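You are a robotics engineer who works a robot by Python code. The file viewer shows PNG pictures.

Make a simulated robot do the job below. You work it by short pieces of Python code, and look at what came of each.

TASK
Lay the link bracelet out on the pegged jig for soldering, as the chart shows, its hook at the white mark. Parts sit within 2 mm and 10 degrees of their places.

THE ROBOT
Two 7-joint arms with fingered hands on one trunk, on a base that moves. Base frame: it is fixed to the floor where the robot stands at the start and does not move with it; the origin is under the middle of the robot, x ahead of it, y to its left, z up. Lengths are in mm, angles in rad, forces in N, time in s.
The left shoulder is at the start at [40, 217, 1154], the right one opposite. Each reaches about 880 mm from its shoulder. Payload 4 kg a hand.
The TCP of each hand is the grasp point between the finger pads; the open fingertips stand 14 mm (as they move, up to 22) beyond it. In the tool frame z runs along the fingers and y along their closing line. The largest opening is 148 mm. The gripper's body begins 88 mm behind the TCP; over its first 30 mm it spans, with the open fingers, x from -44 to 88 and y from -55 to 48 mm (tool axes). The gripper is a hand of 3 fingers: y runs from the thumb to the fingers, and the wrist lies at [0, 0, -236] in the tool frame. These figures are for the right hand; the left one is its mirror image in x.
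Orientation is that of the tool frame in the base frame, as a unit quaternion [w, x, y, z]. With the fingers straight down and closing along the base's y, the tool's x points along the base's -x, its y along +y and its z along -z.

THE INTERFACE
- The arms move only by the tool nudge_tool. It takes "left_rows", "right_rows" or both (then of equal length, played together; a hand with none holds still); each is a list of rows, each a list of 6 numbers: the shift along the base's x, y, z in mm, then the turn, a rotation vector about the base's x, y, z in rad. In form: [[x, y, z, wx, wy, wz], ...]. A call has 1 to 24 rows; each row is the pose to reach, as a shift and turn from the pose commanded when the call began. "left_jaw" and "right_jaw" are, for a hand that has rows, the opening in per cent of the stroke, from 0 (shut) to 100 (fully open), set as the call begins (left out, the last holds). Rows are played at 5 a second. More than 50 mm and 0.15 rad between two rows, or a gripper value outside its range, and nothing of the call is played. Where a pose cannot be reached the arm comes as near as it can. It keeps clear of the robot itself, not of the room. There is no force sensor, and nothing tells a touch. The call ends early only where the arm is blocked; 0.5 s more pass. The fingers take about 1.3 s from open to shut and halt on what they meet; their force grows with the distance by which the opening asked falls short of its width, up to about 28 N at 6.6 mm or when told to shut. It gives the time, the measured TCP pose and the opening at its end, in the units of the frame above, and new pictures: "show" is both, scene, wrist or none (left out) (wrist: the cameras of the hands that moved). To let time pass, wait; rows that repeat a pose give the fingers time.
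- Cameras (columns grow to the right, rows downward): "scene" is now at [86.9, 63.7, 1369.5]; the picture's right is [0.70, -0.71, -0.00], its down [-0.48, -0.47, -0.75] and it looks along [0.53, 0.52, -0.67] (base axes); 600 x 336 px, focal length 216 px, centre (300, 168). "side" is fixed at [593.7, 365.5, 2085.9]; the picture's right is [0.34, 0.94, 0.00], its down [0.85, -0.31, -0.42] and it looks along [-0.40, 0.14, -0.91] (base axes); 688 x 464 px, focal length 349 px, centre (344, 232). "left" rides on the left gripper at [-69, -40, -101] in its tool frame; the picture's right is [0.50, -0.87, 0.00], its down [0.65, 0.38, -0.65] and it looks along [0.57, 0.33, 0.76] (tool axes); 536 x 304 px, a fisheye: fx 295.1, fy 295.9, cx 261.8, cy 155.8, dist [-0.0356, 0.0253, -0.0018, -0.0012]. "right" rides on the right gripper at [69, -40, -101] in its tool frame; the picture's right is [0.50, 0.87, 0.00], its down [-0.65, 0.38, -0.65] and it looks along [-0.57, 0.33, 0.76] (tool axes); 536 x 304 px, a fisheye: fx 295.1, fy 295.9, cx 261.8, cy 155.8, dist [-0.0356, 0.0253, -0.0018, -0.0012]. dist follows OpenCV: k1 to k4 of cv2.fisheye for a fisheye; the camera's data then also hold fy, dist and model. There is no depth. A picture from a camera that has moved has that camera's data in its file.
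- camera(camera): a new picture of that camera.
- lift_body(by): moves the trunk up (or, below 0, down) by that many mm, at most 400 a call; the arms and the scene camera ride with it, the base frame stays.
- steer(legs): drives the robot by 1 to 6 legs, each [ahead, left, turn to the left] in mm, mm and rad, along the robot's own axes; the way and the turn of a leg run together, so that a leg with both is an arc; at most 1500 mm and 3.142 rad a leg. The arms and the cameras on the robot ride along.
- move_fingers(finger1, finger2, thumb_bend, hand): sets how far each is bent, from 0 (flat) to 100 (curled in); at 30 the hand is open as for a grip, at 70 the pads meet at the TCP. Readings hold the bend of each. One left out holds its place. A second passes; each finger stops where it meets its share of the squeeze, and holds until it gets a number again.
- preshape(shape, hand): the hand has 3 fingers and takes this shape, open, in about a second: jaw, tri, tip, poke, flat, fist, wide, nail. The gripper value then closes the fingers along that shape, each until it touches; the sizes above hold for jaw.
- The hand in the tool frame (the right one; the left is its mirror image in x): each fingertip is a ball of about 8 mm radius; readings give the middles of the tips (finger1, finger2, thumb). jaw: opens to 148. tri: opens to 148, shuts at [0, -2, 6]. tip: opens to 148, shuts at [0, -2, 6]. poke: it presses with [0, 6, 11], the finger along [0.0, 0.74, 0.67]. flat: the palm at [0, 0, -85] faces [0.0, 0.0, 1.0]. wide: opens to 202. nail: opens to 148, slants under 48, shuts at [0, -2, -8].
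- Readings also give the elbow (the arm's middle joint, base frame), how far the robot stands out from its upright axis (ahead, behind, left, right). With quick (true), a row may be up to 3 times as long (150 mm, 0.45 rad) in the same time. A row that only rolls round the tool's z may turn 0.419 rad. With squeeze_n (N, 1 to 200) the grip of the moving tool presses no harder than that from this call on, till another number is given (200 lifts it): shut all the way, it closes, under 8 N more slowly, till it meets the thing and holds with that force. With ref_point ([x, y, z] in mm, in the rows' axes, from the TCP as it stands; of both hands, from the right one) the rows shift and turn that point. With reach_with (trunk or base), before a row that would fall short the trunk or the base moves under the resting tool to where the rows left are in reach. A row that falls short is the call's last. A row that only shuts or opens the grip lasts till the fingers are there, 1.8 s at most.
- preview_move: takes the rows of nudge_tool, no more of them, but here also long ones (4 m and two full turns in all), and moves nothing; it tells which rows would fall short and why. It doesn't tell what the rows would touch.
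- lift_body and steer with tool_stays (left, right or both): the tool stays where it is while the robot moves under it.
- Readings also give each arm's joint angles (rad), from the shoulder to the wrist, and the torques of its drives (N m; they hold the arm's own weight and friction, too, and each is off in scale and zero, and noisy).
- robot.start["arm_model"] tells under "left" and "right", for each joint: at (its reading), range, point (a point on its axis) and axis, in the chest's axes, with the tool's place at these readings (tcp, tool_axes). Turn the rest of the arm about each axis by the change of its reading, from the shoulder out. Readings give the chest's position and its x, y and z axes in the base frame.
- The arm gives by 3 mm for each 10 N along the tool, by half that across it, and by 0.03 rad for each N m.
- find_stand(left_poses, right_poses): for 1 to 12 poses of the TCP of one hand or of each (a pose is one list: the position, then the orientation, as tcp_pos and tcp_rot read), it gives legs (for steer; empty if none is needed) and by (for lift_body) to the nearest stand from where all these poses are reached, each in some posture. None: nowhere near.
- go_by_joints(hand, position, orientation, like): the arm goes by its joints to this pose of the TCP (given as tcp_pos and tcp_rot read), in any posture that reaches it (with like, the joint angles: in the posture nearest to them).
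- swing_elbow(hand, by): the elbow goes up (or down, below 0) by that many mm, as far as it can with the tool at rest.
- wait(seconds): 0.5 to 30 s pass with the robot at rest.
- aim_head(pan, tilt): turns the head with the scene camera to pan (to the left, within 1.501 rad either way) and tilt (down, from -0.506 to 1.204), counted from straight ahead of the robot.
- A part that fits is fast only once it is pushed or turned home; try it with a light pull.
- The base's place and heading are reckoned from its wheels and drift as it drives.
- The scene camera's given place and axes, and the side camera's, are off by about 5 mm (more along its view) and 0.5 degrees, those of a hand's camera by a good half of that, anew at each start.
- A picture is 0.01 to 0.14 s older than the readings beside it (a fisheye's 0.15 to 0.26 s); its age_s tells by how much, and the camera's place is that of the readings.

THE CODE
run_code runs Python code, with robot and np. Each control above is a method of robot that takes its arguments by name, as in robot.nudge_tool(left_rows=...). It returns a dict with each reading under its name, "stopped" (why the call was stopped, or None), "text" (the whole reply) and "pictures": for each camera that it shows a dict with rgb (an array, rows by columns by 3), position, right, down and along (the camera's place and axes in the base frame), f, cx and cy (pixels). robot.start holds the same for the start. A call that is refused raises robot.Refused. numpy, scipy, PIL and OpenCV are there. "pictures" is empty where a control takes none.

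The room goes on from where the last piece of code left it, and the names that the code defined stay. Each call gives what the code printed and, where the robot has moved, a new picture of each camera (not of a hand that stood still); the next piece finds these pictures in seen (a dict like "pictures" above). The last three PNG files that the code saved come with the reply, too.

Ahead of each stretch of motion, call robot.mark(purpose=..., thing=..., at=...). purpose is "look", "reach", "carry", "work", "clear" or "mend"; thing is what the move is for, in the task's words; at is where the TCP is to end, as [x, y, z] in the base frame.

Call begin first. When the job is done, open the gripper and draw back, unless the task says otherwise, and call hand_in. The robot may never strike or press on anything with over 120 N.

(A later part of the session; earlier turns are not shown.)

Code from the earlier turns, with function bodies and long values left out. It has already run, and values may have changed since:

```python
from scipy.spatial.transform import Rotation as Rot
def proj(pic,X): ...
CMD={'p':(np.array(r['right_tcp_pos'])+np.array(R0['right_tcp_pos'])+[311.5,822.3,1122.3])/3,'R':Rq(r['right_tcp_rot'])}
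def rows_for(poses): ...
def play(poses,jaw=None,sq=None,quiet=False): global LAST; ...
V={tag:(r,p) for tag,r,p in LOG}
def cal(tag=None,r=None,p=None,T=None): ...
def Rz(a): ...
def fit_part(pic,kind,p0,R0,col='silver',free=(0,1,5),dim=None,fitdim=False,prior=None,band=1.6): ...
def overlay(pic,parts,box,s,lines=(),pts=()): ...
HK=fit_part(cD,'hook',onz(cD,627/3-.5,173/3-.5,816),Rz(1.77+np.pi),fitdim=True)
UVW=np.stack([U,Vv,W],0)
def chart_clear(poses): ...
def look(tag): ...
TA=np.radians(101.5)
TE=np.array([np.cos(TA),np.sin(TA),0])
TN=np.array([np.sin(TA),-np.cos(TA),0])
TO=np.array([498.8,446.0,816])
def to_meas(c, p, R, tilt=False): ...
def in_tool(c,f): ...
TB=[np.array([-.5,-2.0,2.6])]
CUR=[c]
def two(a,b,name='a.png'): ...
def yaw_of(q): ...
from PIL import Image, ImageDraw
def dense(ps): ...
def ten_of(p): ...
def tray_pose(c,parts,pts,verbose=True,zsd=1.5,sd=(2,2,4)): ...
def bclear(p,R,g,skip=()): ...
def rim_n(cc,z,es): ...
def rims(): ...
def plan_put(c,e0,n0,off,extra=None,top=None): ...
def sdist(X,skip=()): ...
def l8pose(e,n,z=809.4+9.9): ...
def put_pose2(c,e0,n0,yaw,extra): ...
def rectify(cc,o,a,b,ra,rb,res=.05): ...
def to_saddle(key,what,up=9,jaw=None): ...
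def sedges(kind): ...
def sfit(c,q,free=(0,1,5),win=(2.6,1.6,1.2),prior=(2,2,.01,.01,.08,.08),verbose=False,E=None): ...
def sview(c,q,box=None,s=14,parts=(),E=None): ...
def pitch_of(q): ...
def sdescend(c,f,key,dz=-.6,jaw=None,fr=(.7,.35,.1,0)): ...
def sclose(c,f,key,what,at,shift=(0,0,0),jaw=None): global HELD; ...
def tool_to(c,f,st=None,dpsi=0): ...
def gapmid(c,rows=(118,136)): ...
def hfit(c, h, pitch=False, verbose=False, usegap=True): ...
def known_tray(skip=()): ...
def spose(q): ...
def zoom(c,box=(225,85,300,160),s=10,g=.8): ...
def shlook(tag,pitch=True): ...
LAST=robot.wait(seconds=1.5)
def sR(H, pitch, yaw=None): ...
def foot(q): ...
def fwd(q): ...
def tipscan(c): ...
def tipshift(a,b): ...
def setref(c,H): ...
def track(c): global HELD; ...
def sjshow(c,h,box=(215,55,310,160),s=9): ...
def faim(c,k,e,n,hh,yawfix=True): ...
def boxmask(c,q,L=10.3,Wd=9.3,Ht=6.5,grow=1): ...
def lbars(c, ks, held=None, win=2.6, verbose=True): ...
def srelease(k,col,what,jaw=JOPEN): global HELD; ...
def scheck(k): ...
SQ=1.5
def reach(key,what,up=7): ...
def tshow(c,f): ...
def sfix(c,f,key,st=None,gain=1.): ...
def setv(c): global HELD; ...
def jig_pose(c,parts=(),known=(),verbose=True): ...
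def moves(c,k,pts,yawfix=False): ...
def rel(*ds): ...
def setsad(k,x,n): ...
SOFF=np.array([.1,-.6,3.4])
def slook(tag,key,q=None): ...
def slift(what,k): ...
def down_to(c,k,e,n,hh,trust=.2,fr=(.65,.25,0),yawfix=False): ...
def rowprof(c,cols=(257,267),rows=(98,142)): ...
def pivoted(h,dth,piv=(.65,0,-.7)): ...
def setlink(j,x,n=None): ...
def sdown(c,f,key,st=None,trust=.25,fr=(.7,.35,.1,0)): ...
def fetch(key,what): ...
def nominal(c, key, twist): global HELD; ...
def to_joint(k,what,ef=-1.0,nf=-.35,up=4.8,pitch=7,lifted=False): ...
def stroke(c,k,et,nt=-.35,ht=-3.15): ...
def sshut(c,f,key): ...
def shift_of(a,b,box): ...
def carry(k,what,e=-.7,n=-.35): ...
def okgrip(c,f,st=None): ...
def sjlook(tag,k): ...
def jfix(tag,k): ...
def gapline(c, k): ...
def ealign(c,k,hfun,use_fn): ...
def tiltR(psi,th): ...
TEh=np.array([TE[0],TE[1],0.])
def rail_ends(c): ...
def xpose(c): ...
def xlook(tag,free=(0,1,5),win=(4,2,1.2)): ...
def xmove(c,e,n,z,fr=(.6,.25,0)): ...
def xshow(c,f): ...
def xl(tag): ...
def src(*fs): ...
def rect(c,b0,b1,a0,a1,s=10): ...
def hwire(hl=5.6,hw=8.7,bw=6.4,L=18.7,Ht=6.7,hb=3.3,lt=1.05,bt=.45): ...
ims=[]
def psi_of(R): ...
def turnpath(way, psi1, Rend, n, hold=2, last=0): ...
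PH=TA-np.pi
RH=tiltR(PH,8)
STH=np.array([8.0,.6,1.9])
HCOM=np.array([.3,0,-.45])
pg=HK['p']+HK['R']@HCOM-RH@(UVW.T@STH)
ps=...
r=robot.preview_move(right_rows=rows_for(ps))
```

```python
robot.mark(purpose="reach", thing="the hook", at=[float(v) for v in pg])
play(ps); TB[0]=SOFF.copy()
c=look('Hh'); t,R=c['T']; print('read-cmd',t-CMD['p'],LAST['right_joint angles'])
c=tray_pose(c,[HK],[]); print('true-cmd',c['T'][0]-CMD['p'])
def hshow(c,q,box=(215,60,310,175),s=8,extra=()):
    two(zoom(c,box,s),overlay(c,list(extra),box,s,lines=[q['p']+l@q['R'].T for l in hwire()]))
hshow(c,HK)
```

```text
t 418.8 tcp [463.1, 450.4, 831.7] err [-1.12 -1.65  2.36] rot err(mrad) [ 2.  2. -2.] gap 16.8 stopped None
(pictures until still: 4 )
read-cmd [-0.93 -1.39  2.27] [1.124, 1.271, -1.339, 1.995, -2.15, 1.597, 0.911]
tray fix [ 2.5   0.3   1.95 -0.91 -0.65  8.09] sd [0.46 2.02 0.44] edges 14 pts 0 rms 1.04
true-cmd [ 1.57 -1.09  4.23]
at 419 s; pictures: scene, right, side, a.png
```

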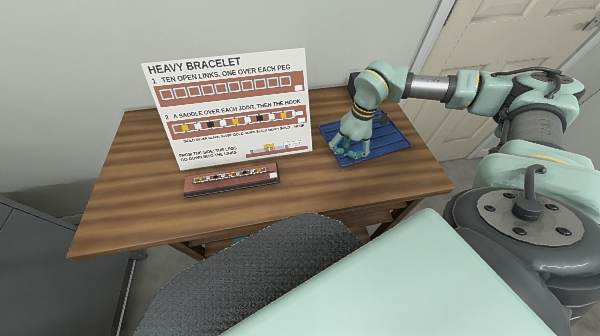

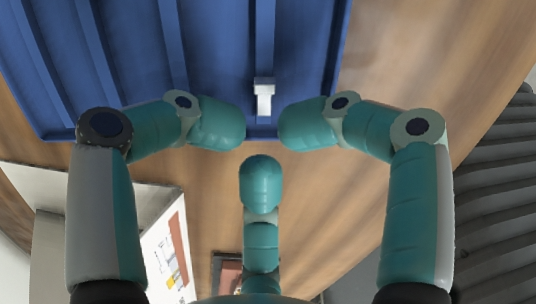

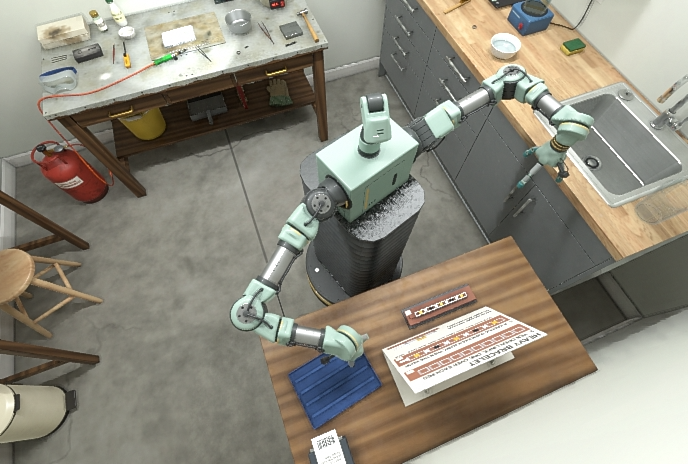

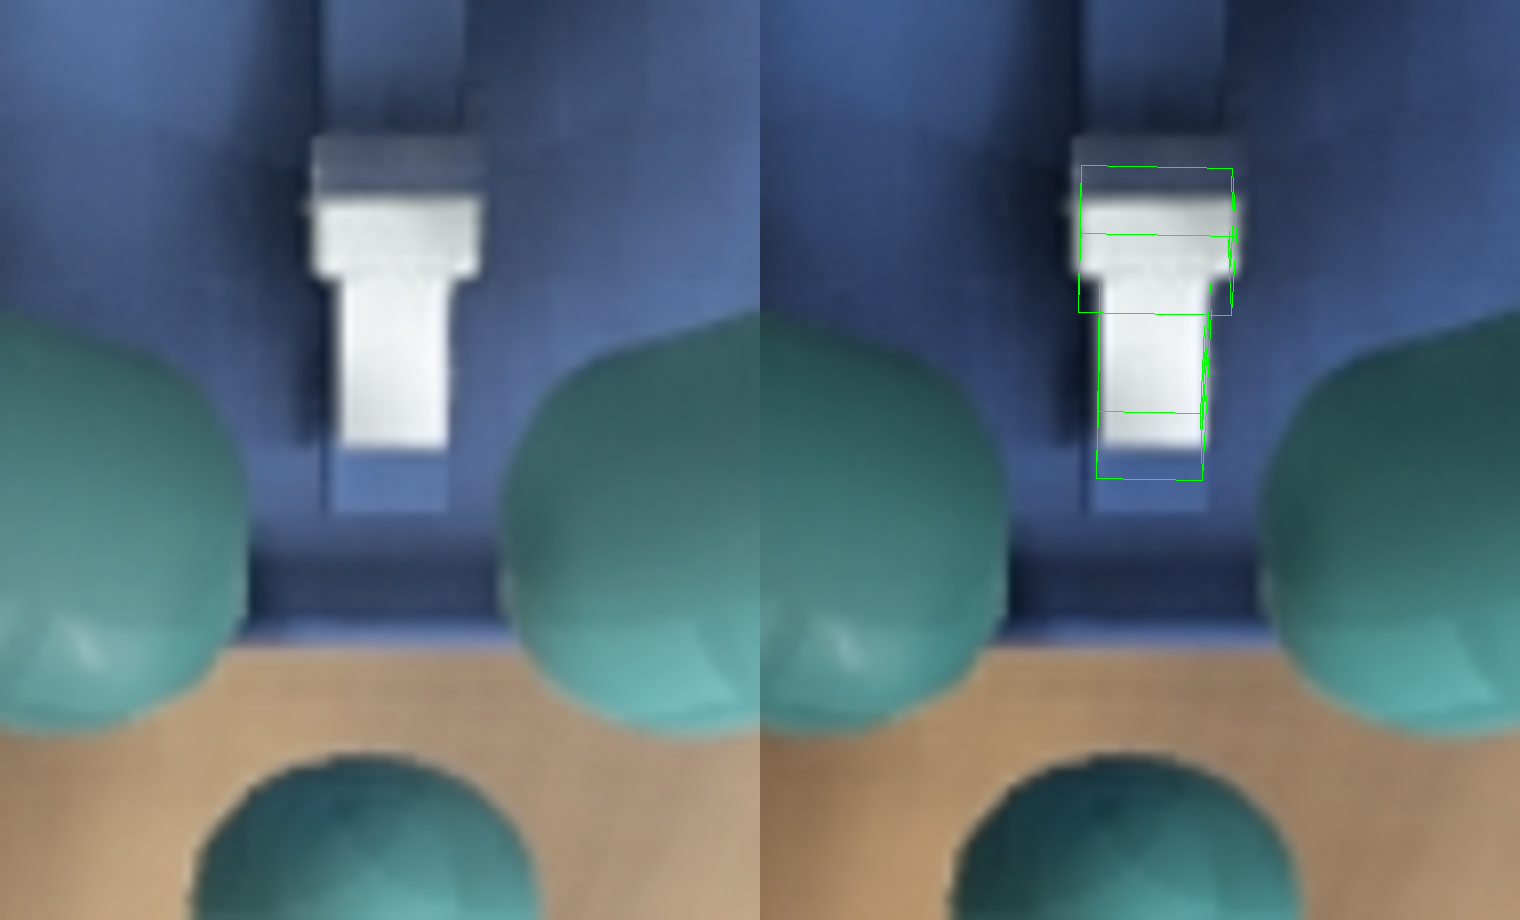

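```python
HE=[((9.35,-3.2,0),(9.35,3.2,0),1),((9.35,-3.2,-6.7),(9.35,3.2,-6.7),.7),((4.6,-4.35,0),(8.5,-4.35,0),1),((4.6,4.35,0),(8.5,4.35,0),1),
    ((-8.3,-3.2,-.45),(2.4,-3.2,-.45),1),((-8.3,3.2,-.45),(2.4,3.2,-.45),1),((-9.35,-2.3,-.45),(-9.35,2.3,-.45),1)]
def hklook(tag,prior=None,c=None):
    if c is None:
        c=look(tag); t,R=c['T']; c.update(cal(p=c,T=((t+2*(CMD['p']+TB[0]))/3,R)))
    for it in range(2):
        c=tray_pose(c,[HK],[],verbose=it==1)
        f=fit_part(c,'hook',HK['p']-[0,0,.25],HK['R']); f['p']=f['p']+[0,0,.25]; f['col']='silver'
        de=(f['p']-HK['p'])@TEh; c.update(cal(p=c,T=(c['T'][0]-de*TEh,c['T'][1])))
    f=fit_part(c,'hook',HK['p']-[0,0,.25],HK['R']); f['p']=f['p']+[0,0,.25]; f['col']='silver'
    TB[0]=c['T'][0]-CMD['p']; CUR[0]=c
    a,b=in_tool(c,dict(f,p=f['p']+f['R']@HCOM))
    print('hook',ten_of(f['p']),'yaw',round(np.degrees(yaw_of(f)),1),'rms',round(f['rms'],1),'grip point in tool',a,'rel yaw',round(b,1),'true-cmd',TB[0],'read-cmd',np.array(LAST['right_tcp_pos'])-CMD['p'])
    return c,f
c,f=hklook(None,c=c)
g=sfit(c,f,win=(1.6,1.2),E=HE,verbose=True); print(g['p']-f['p'],np.degrees(yaw_of(g)),g['rms'])
hshow(c,f)
im=Image.fromarray(c['rgb']).resize((536*3,304*3),Image.BICUBIC); d=ImageDraw.Draw(im)
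for n0 in (-39.5,0,39.5,79):
    for s in (-3.65,3.65):
        X=np.array([TO+e*TE+(n0+s)*TN for e in np.linspace(-204.7,26.7,60)]); X[:,2]=809.4; ok=(X-c['position'])@c['along']>10
        d.line([tuple((p+.5)*3) for p in proj(c,X[ok])],fill=(0,255,0))
for o in c['O']: x,y=(o[2:4]+.5)*3; d.ellipse([x-3,y-3,x+3,y+3],fill=(255,0,255))
im.save('b.png')
```

```text
tray fix [-0.02 -0.   -0.08 -0.69 -0.32  1.15] sd [0.4  1.96 0.36] edges 26 pts 0 rms 0.7
hook [  6.61 -39.61 816.2 ] yaw -78.8 rms 19.5 grip point in tool [11.66  2.05 16.36] rel yaw -0.2 true-cmd [0.96 1.25 4.21] read-cmd [-1.12 -1.65  2.36]
   edges {0: (7, 0.02), 1: (7, 0.44), 2: (3, -0.7), 3: (3, 0.44), 4: (7, 0.09), 5: (7, -0.06), 6: (7, -0.26)}
[ 0.1  -0.05  0.  ] -78.89652943552132 0.32116214918956576
at 419 s; pictures: a.png, b.png
```

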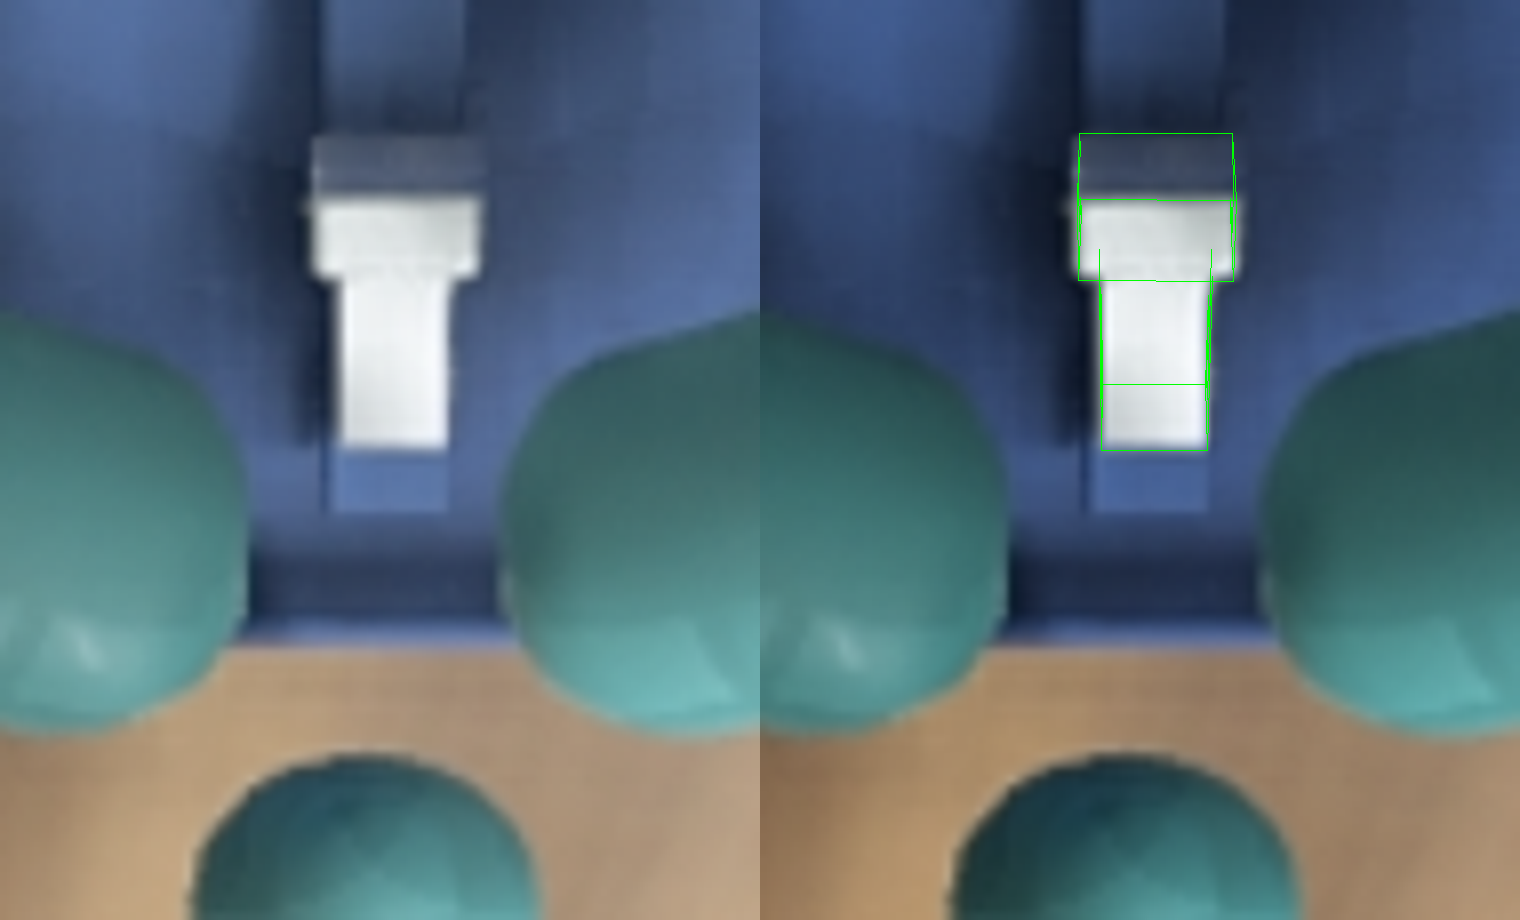

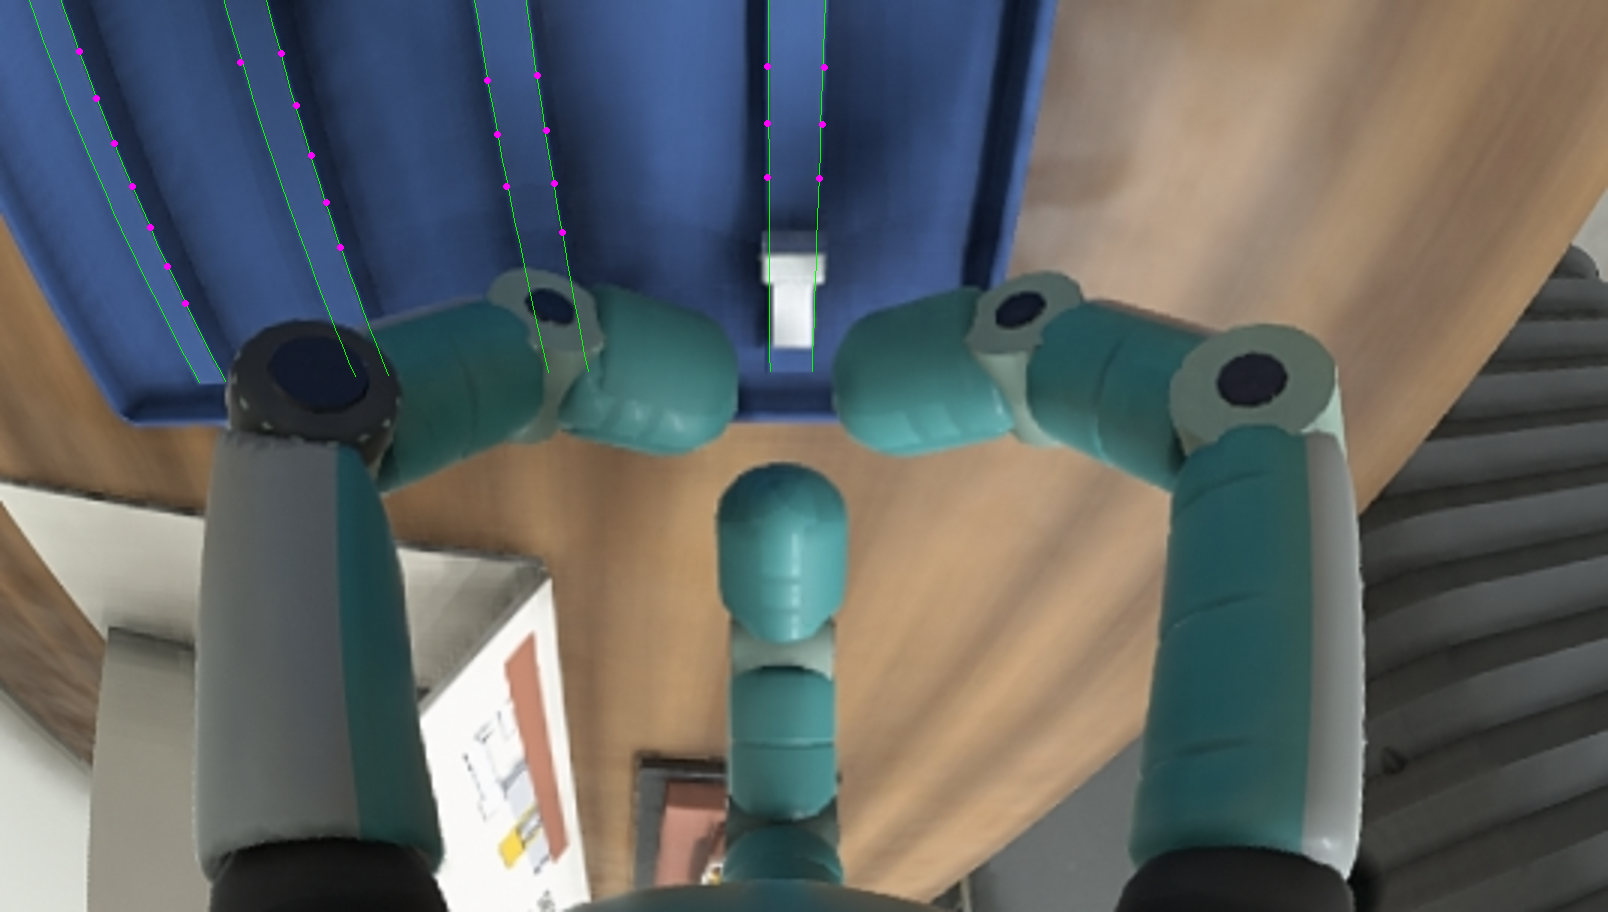

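```python
HCOM=np.array([.6,0,-.45]); STH=np.array([8.3,.6,1.9])
def hgoal(c,f,st): return tool_to(c,dict(f,p=f['p']+f['R']@HCOM),st)
pg,Rg=hgoal(c,f,STH+[0,0,.4]); p,_=to_meas(c,pg,Rg); d=p-CMD['p']; print('step',d); P0=CMD['p'].copy()
play([(P0+d*[a,a,b],CMD['R']) for a,b in ((.5,.2),(.9,.5),(1,.78),(1,.94),(1,1))],quiet=True)
c,f=hklook('Hg'); hshow(c,f,box=(215,75,310,185),s=9)
```

```text
step [ -1.11  -1.94 -14.38]
(pictures until still: 8 )
tray fix [-0.04 -0.01 -0.11 -0.81 -0.96  0.98] sd [0.4  1.96 0.33] edges 26 pts 0 rms 0.75
hook [  6.61 -39.7  816.2 ] yaw -78.9 rms 21.1 grip point in tool [7.53 0.89 1.67] rel yaw 0.2 true-cmd [1.34 0.62 3.48] read-cmd [-1.52 -1.51  0.64]
at 420 s; pictures: scene, right, side, a.png
```

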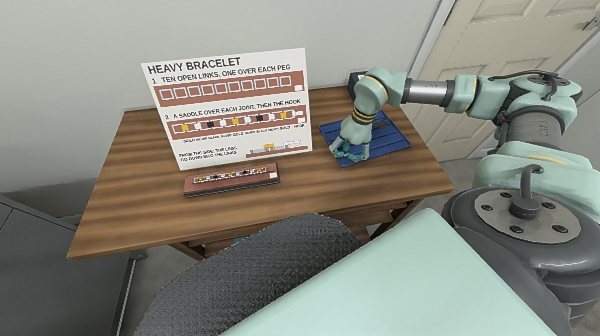

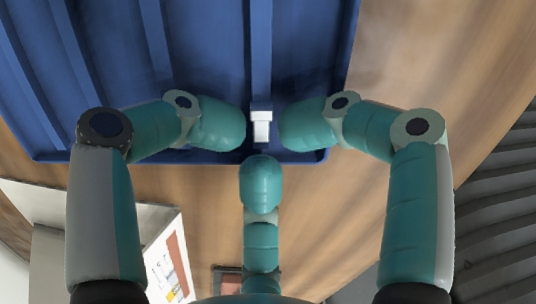

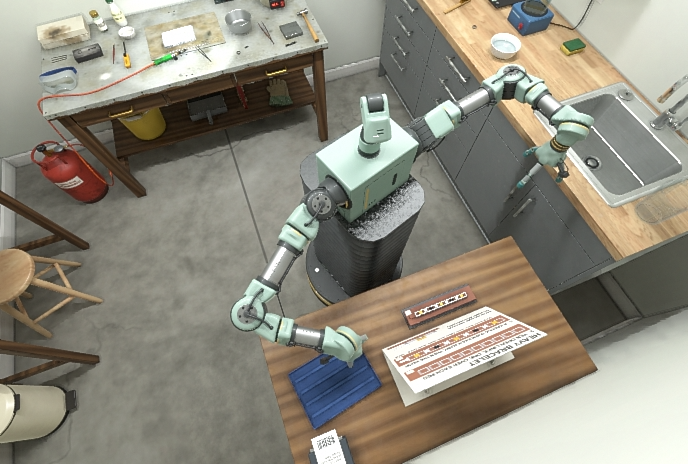

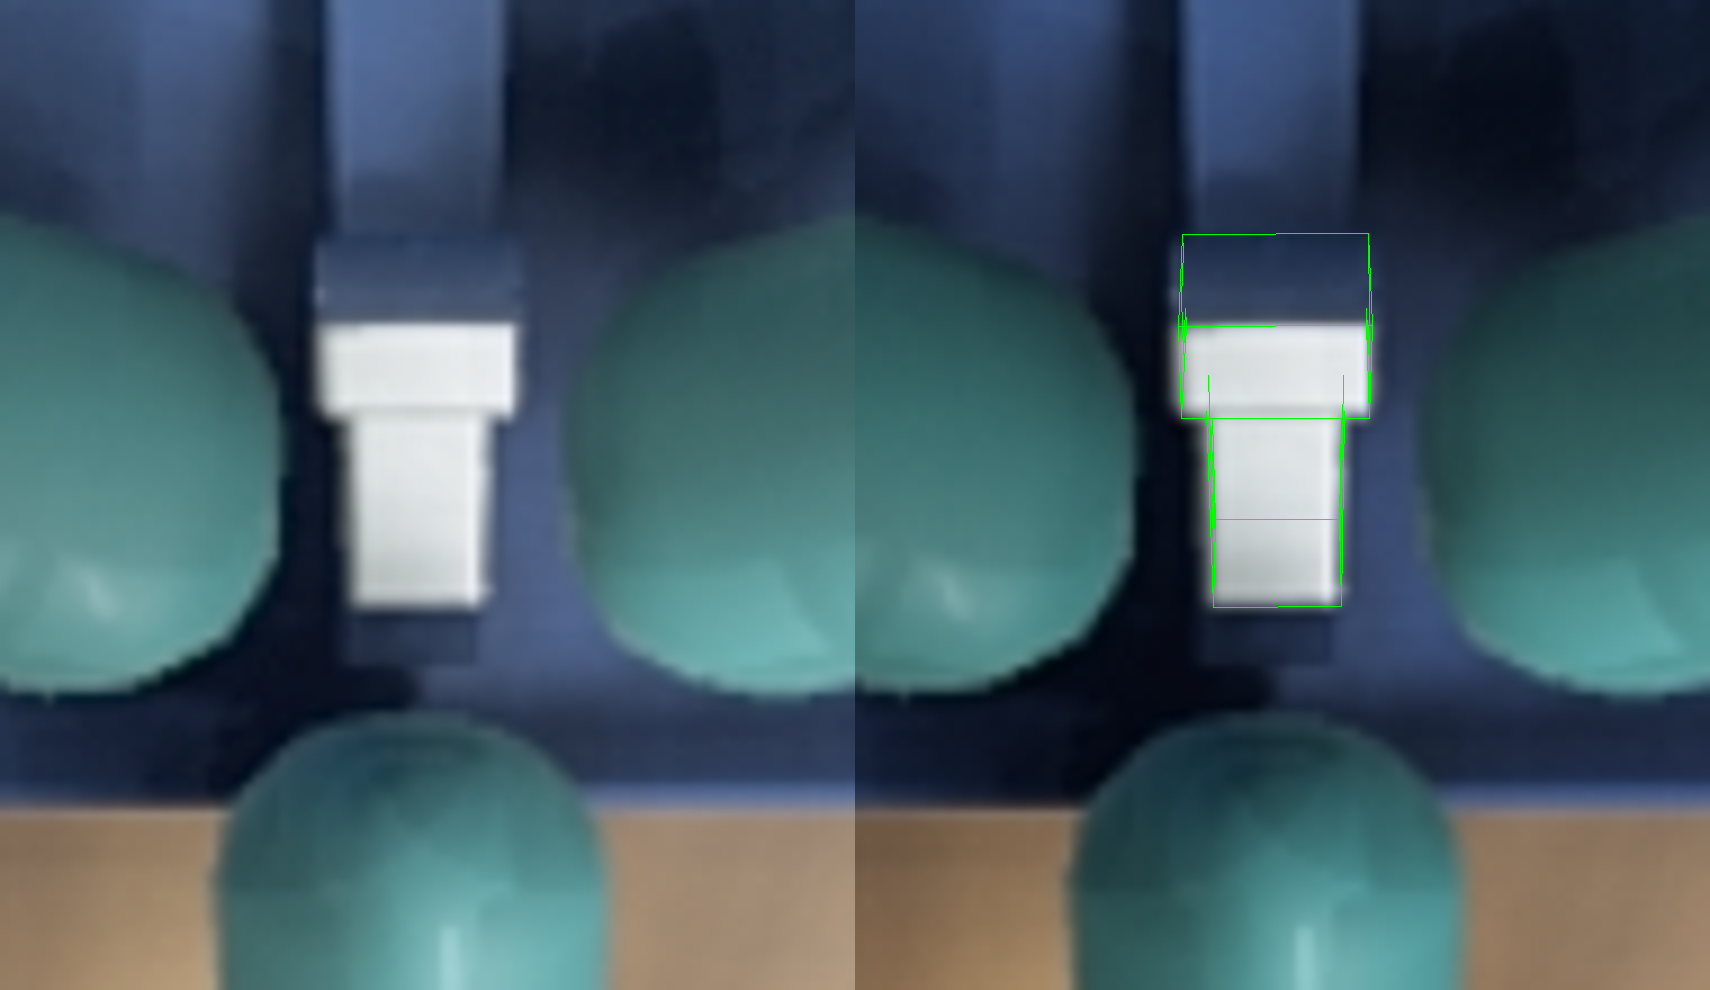

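```python
play([(CMD['p']+TEh*1.5+[0,0,.5],CMD['R'])],quiet=True)
c,f=hklook('Hg'); hshow(c,f,box=(215,75,310,185),s=9)
```

```text
(pictures until still: 7 )
tray fix [-0.04 -0.01 -0.14 -0.63 -1.19  1.08] sd [0.4  1.96 0.34] edges 25 pts 0 rms 0.83
hook [  6.61 -39.71 816.2 ] yaw -78.7 rms 21.7 grip point in tool [9.17 0.92 1.15] rel yaw 0.3 true-cmd [1.31 0.82 2.69] read-cmd [-0.93 -1.88  1.14]
at 421 s; pictures: scene, side, a.png
```

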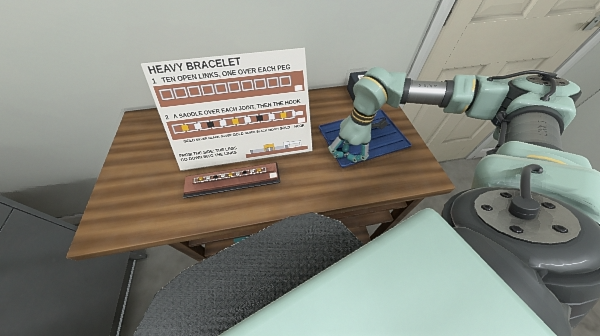

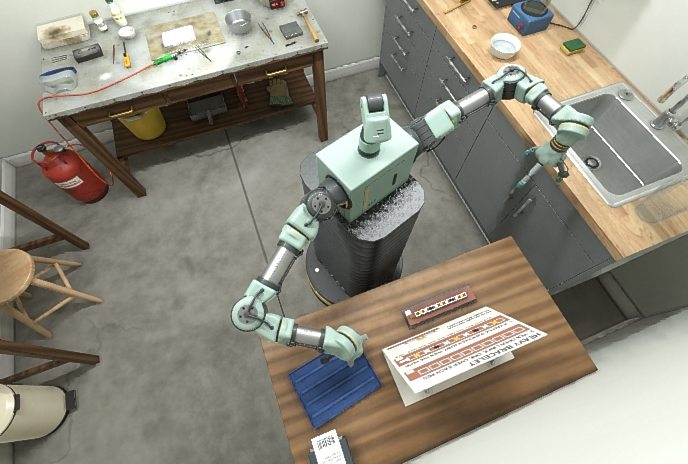

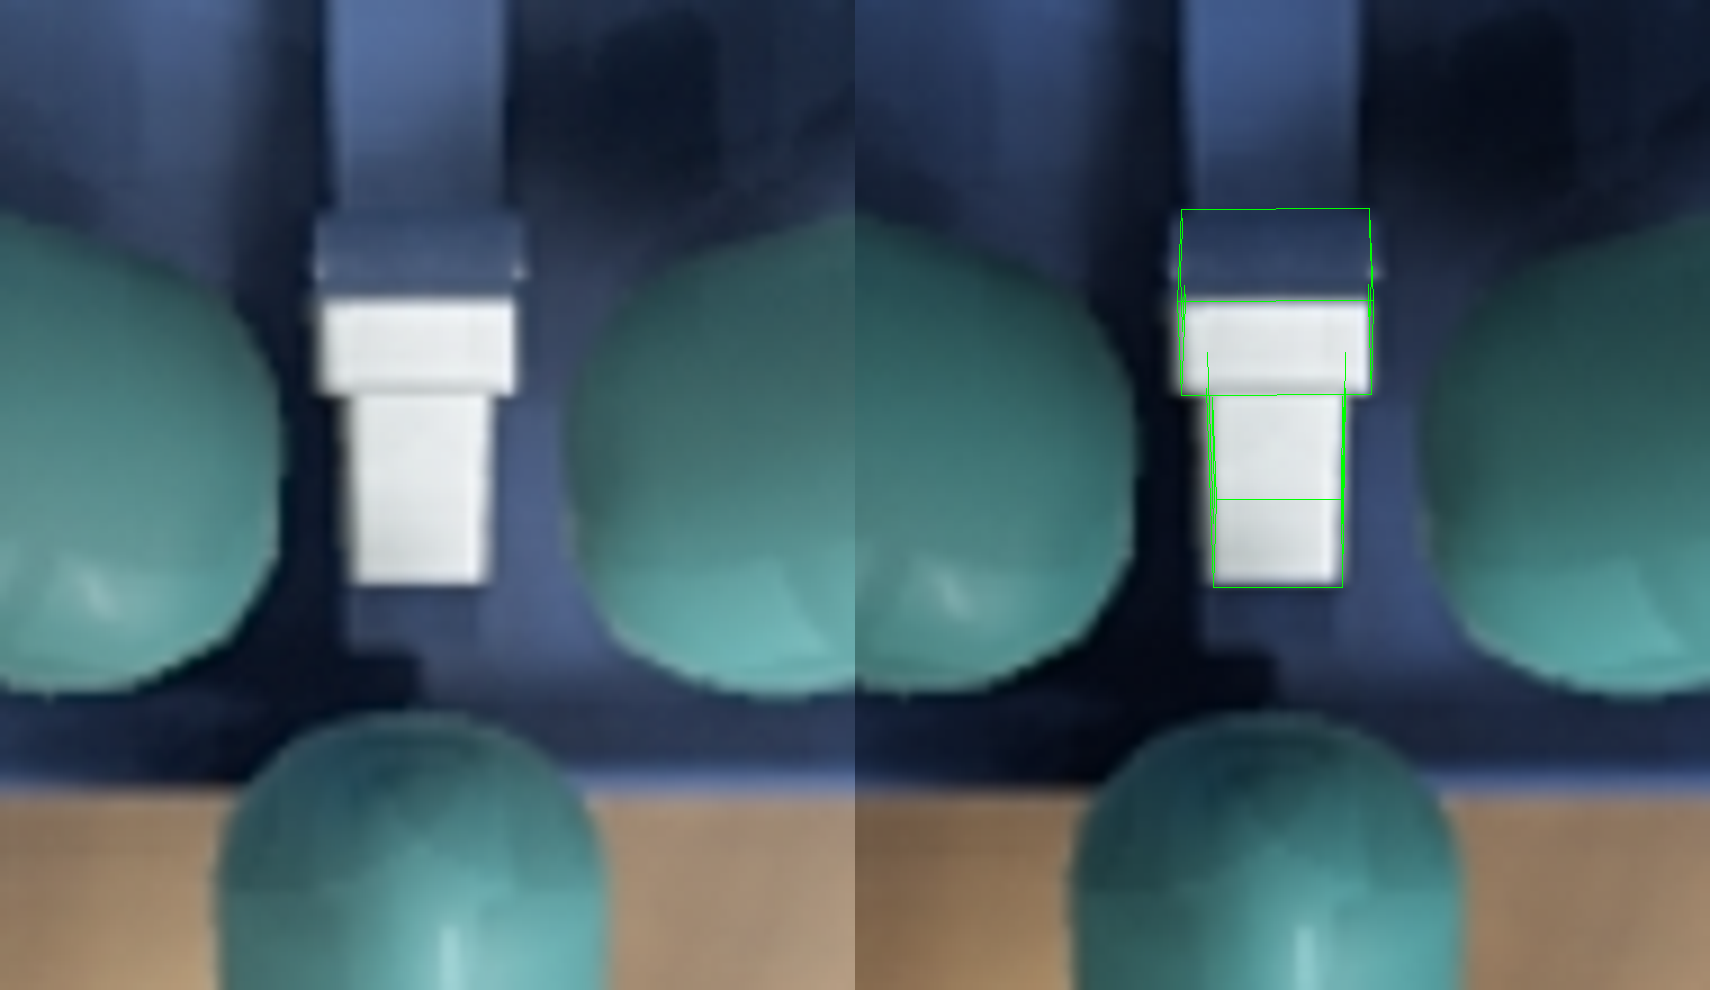

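```python
JH=1.7
play([(CMD['p']-TEh*.6+[0,0,1.0],CMD['R'])]*2,jaw=JH,sq=SQ)
def hkheld(tag,f0,free=(0,1,5)):
    c=look(tag); t,R=c['T']; c.update(cal(p=c,T=(CMD['p']+TB[0],R)))
    c=tray_pose(c,[HK],[]); TB[0]=c['T'][0]-CMD['p']; CUR[0]=c; return c
c1=hkheld('Hc',f)
g=sfit(c1,f,win=(3,1.6,1.2),E=[HE[i] for i in (0,1,2,3,6)],verbose=True)
print(in_tool(c1,dict(g,p=g['p']+g['R']@HCOM)),np.degrees(yaw_of(g)),g['rms'],TB[0],LAST['right_fingertips'])
hshow(c1,g,box=(215,75,310,185),s=9)
```

```text
t 422.0 tcp [462.1, 450.1, 818.2] err [-0.85 -0.89  1.74] rot err(mrad) [ 2.  2. -2.] gap 4.4 stopped None
(pictures until still: 8 )
tray fix [-0.04 -0.01  0.44 -1.44 -2.1   2.26] sd [0.41 1.96 0.35] edges 27 pts 0 rms 0.75
   edges {0: (7, -0.16), 1: (7, 0.4), 2: (1, -0.86), 3: (2, 0.2)}
(array([8.96, 0.87, 2.62]), np.float64(-2.2735884643290776)) -81.49007141954276 0.3903331717130967 [1.27 0.81 3.13] [[10.0, 6.7, -7.9], [-5.0, 2.5, -8.1], [-0.2, -12.3, -7.6]]
at 422 s; pictures: scene, right, side, a.png
```

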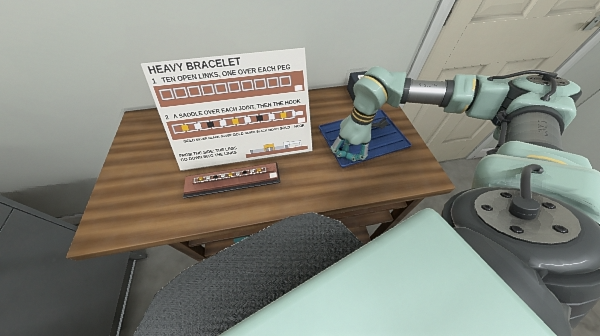

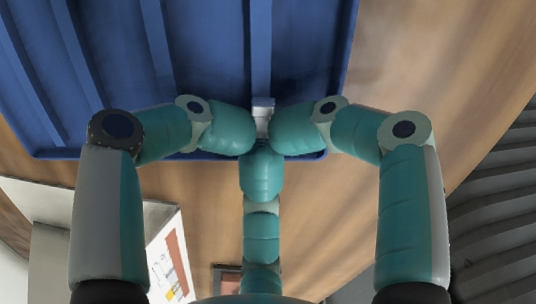

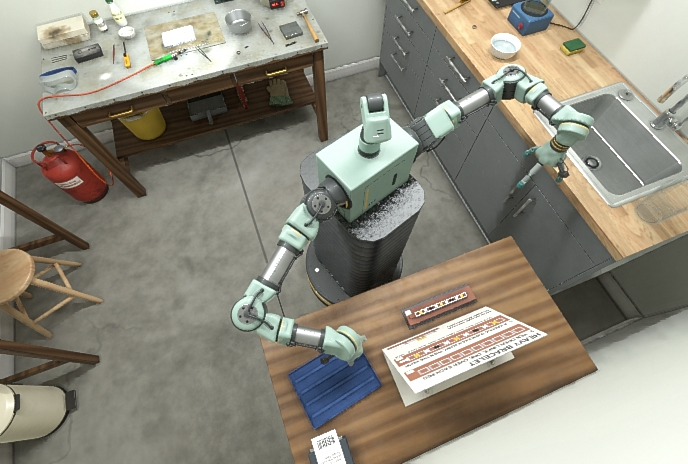

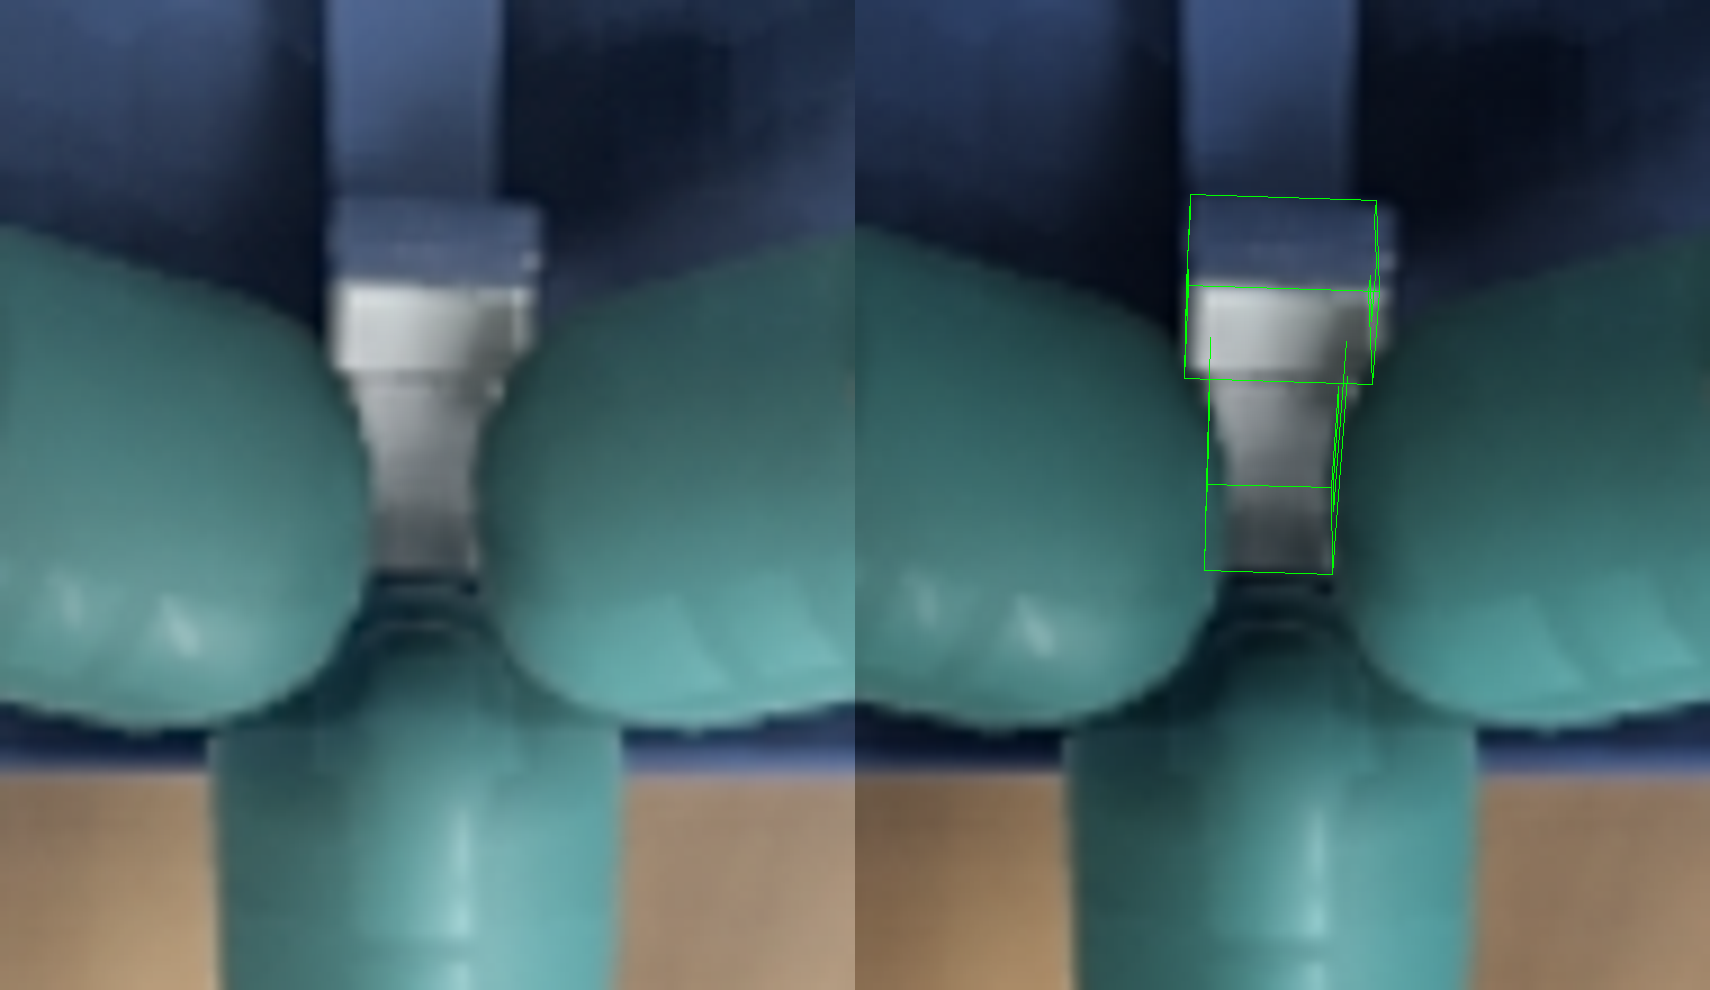

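```python
print(LAST['text'][:1500])
for tag in ('3L5c','20L2c','28L6c','36L3c','44L10c','75L1c','95c','112c','129l','137G1c','141G1c','151G2c','152G2c','153G2c','154G2c','165S2c','235Xc','243G1c',c1['tag']):
    r=V[tag][0]; T=np.array(r['right_fingertips']); print(tag,r['right_finger_gap'],np.round(np.linalg.norm(T[:,:2],axis=1),1),np.round(T[:,2],1),'d12',round(np.linalg.norm(T[0]-T[1]),1),'d2T',round(np.linalg.norm(T[2]-T[1]),1),'d1T',round(np.linalg.norm(T[2]-T[0]),1))
box=(205,80,320,215)
Image.fromarray(np.hstack([np.array(zoom(cal(t),box,5)) for t in ('137G1c','243G1c',c1['tag'])])).save('a.png')
```

```text
time: 422.0
left_tcp_pos: [142.5, 1268.4, 1039.3]
left_tcp_rot: [-0.001, -0.172, 0.985, -0.001]
left_finger_gap: 147.9
left_shape: jaw
left_bend: [30.0, 30.0, 30.0]
left_fingertips: [[-71.0, 41.4, 5.5], [70.8, 41.2, 5.8], [0.3, -81.4, 5.8]]
left_joint angles: [-0.494, 1.747, 0.717, 1.777, -2.129, 2.171, -2.002]
left_joint torques: [6.95, 13.32, 5.24, -2.39, 0.14, 0.12, 0.06]
left_elbow: [-135.5, 1232.3, 1222.8]
right_tcp_pos: [462.1, 450.1, 818.2]
right_tcp_rot: [0.029, -0.577, 0.814, 0.065]
right_finger_gap: 4.4
right_shape: nail
right_bend: [73.0, 75.0, 61.0]
right_fingertips: [[10.0, 6.7, -7.9], [-5.0, 2.5, -8.1], [-0.2, -12.3, -7.6]]
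right_joint angles: [1.091, 1.267, -1.344, 1.988, -2.161, 1.559, 0.925]
right_joint torques: [9.94, 5.86, 5.76, 0.85, -0.11, -0.15, 0.03]
right_elbow: [308.9, 191.7, 1101.9]
right joints allow a turn about the tool's z of: [2.094, -4.014]
trunk travel left (down, up): [-331.0, 175.0]
robot x, y, heading: [-36.6, 660.6, 0.342]
stands out: [465.0, 276.0, 639.0, 627.0]
chest position: [-31.6, 659.9, 1159.3]
chest axes: [[0.9417, 0.3364, -0.0031], [-0.3364, 0.9417, -0.0003], [0.0028, 0.0013, 1.0]]
head pan, tilt: [-0.497, 0.949]
3L5c 12.6 [ 16.8 111.6  15.1] [  5.5 -13.7   5.7] d12 122.1 d2T 121.1 d1T 27.9
20L2c 12.8 [ 15.2 111.6  14.6] [  6.1 -13.7   6.7] d12 120.5 d2T 121.3 d1T 26.4
28L6c 12.6 [ 16.4 111.6  15.1] [  6.3 -13.7   5.1] d12 122.2 d2T 121.0 d1T 27.6
36L3c 15.2 [ 17.7 111.6  16.7] [  5.8 -13.7   5.6] d12 122.4 d2T 123.1 d1T 29.6
44L10c 15.1 [ 17.5 111.6  17.4] [  5.1 -13.7   5.8] d12 122.9 d2T 123.5 d1T 29.6
75L1c 16.9 [16.2 12.4 16.8] [ -8.7 -11.1  -9.7] d12 23.3 d2T 26.1 d1T 29.7
95c 16.1 [16.6 12.3 16.5] [ -8.3 -11.3  -8. ] d12 24.6 d2T 24.8 d1T 30.0
112c 18.8 [15.6 13.2 17.4] [ -9.6 -10.4  -8.5] d12 24.7 d2T 26.1 d1T 29.5
129l 16.6 [16.7 12.5 16.9] [ -8.2 -11.4  -7.6] d12 25.7 d2T 26.0 d1T 28.9
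137G1c 8.7 [11.6  7.8 12.4] [ -9.1 -11.1  -7.9] d12 16.8 d2T 17.9 d1T 21.2
141G1c 11.7 [12.6  9.9 12.3] [-9.  -9.9 -9.1] d12 19.2 d2T 19.2 d1T 22.0
151G2c 9.7 [12.7  9.9 12.6] [ -7.8 -10.7  -7.9] d12 19.0 d2T 19.6 d1T 22.9
152G2c 9.8 [12.3  9.9 12.6] [ -8.1 -10.7  -7.9] d12 19.4 d2T 19.6 d1T 21.7
153G2c 9.8 [12.3  9.9 12.6] [ -8.1 -10.7  -7.9] d12 19.4 d2T 19.6 d1T 21.7
154G2c 10.8 [14.1 11.8 12.6] [-8.  -8.5 -7.9] d12 22.8 d2T 21.1 d1T 22.8
165S2c 11.1 [14.2 12.  13.3] [-8.2 -9.6 -7.9] d12 22.4 d2T 22.2 d1T 23.7
235Xc 10.7 [13.9 12.7 13. ] [-8.  -9.2 -8.7] d12 23.2 d2T 21.6 d1T 24.0
243G1c 10.6 [13.1 11.5 14.1] [-8.6 -9.1 -7.8] d12 20.4 d2T 22.5 d1T 24.1
252Hc 4.4 [12.   5.6 12.3] [-7.9 -8.1 -7.6] d12 15.6 d2T 15.6 d1T 21.6
at 422 s; pictures: a.png
```

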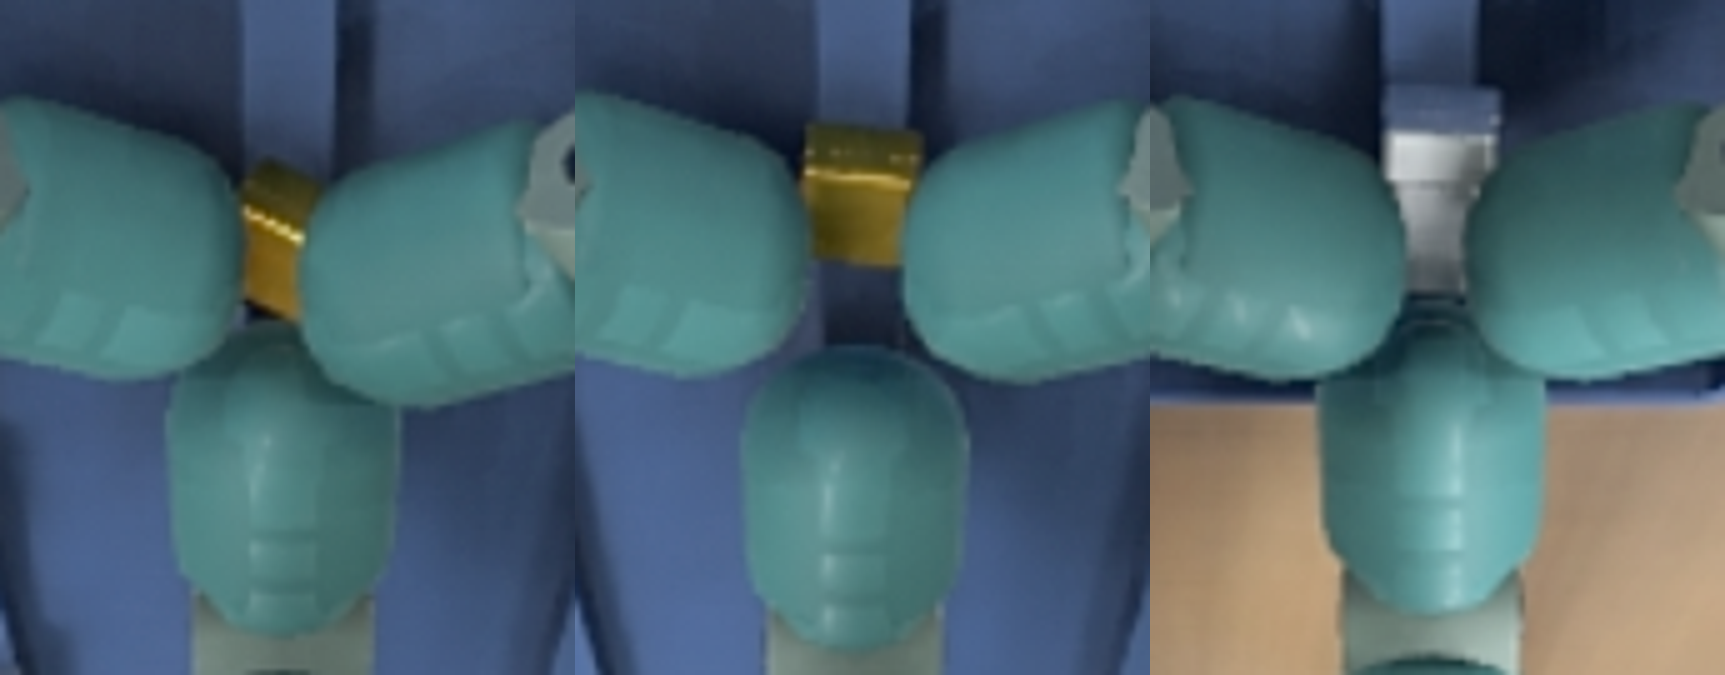

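```python
robot.mark(purpose="mend", thing="grip on the hook", at=[float(v) for v in CMD['p']+TB[0]-[0,0,1.1]])
JH=2.7
play([(CMD['p']-[0,0,1.4],CMD['R'])]*3,jaw=JH,sq=SQ); TB[0]=TB[0]+[0,0,.3]
c1=hkheld('Hc',f)
g=sfit(c1,g,win=(2,1.6,1.2),E=[HE[i] for i in (0,1,2,3,6)],verbose=True)
T=np.array(LAST['right_fingertips']); print(np.round(np.linalg.norm(T[:,:2],axis=1),1),T[:,2])
print(in_tool(c1,dict(g,p=g['p']+g['R']@HCOM)),np.degrees(yaw_of(g)),g['rms'],TB[0])
hshow(c1,g,box=(215,75,310,185),s=9)
```

```text
t 422.9 tcp [462.3, 449.4, 817.6] err [-0.65 -1.59  2.54] rot err(mrad) [ 2.  2. -2.] gap 3.7 stopped None
(pictures until still: 6 )
tray fix [ 0.77  0.14 -0.05 -1.24 -1.42  2.7 ] sd [0.41 1.98 0.34] edges 26 pts 0 rms 0.79
   edges {0: (7, -0.19), 1: (7, 0.55), 3: (2, 0.0)}
[11.5  5.6 12.3] [-7.3 -8.1 -7.6]
(array([9.47, 1.26, 1.38]), np.float64(-5.022882712806253)) -84.16577735970095 0.4141581192320819 [2.04 0.95 3.38]
at 423 s; pictures: scene, side, a.png
```

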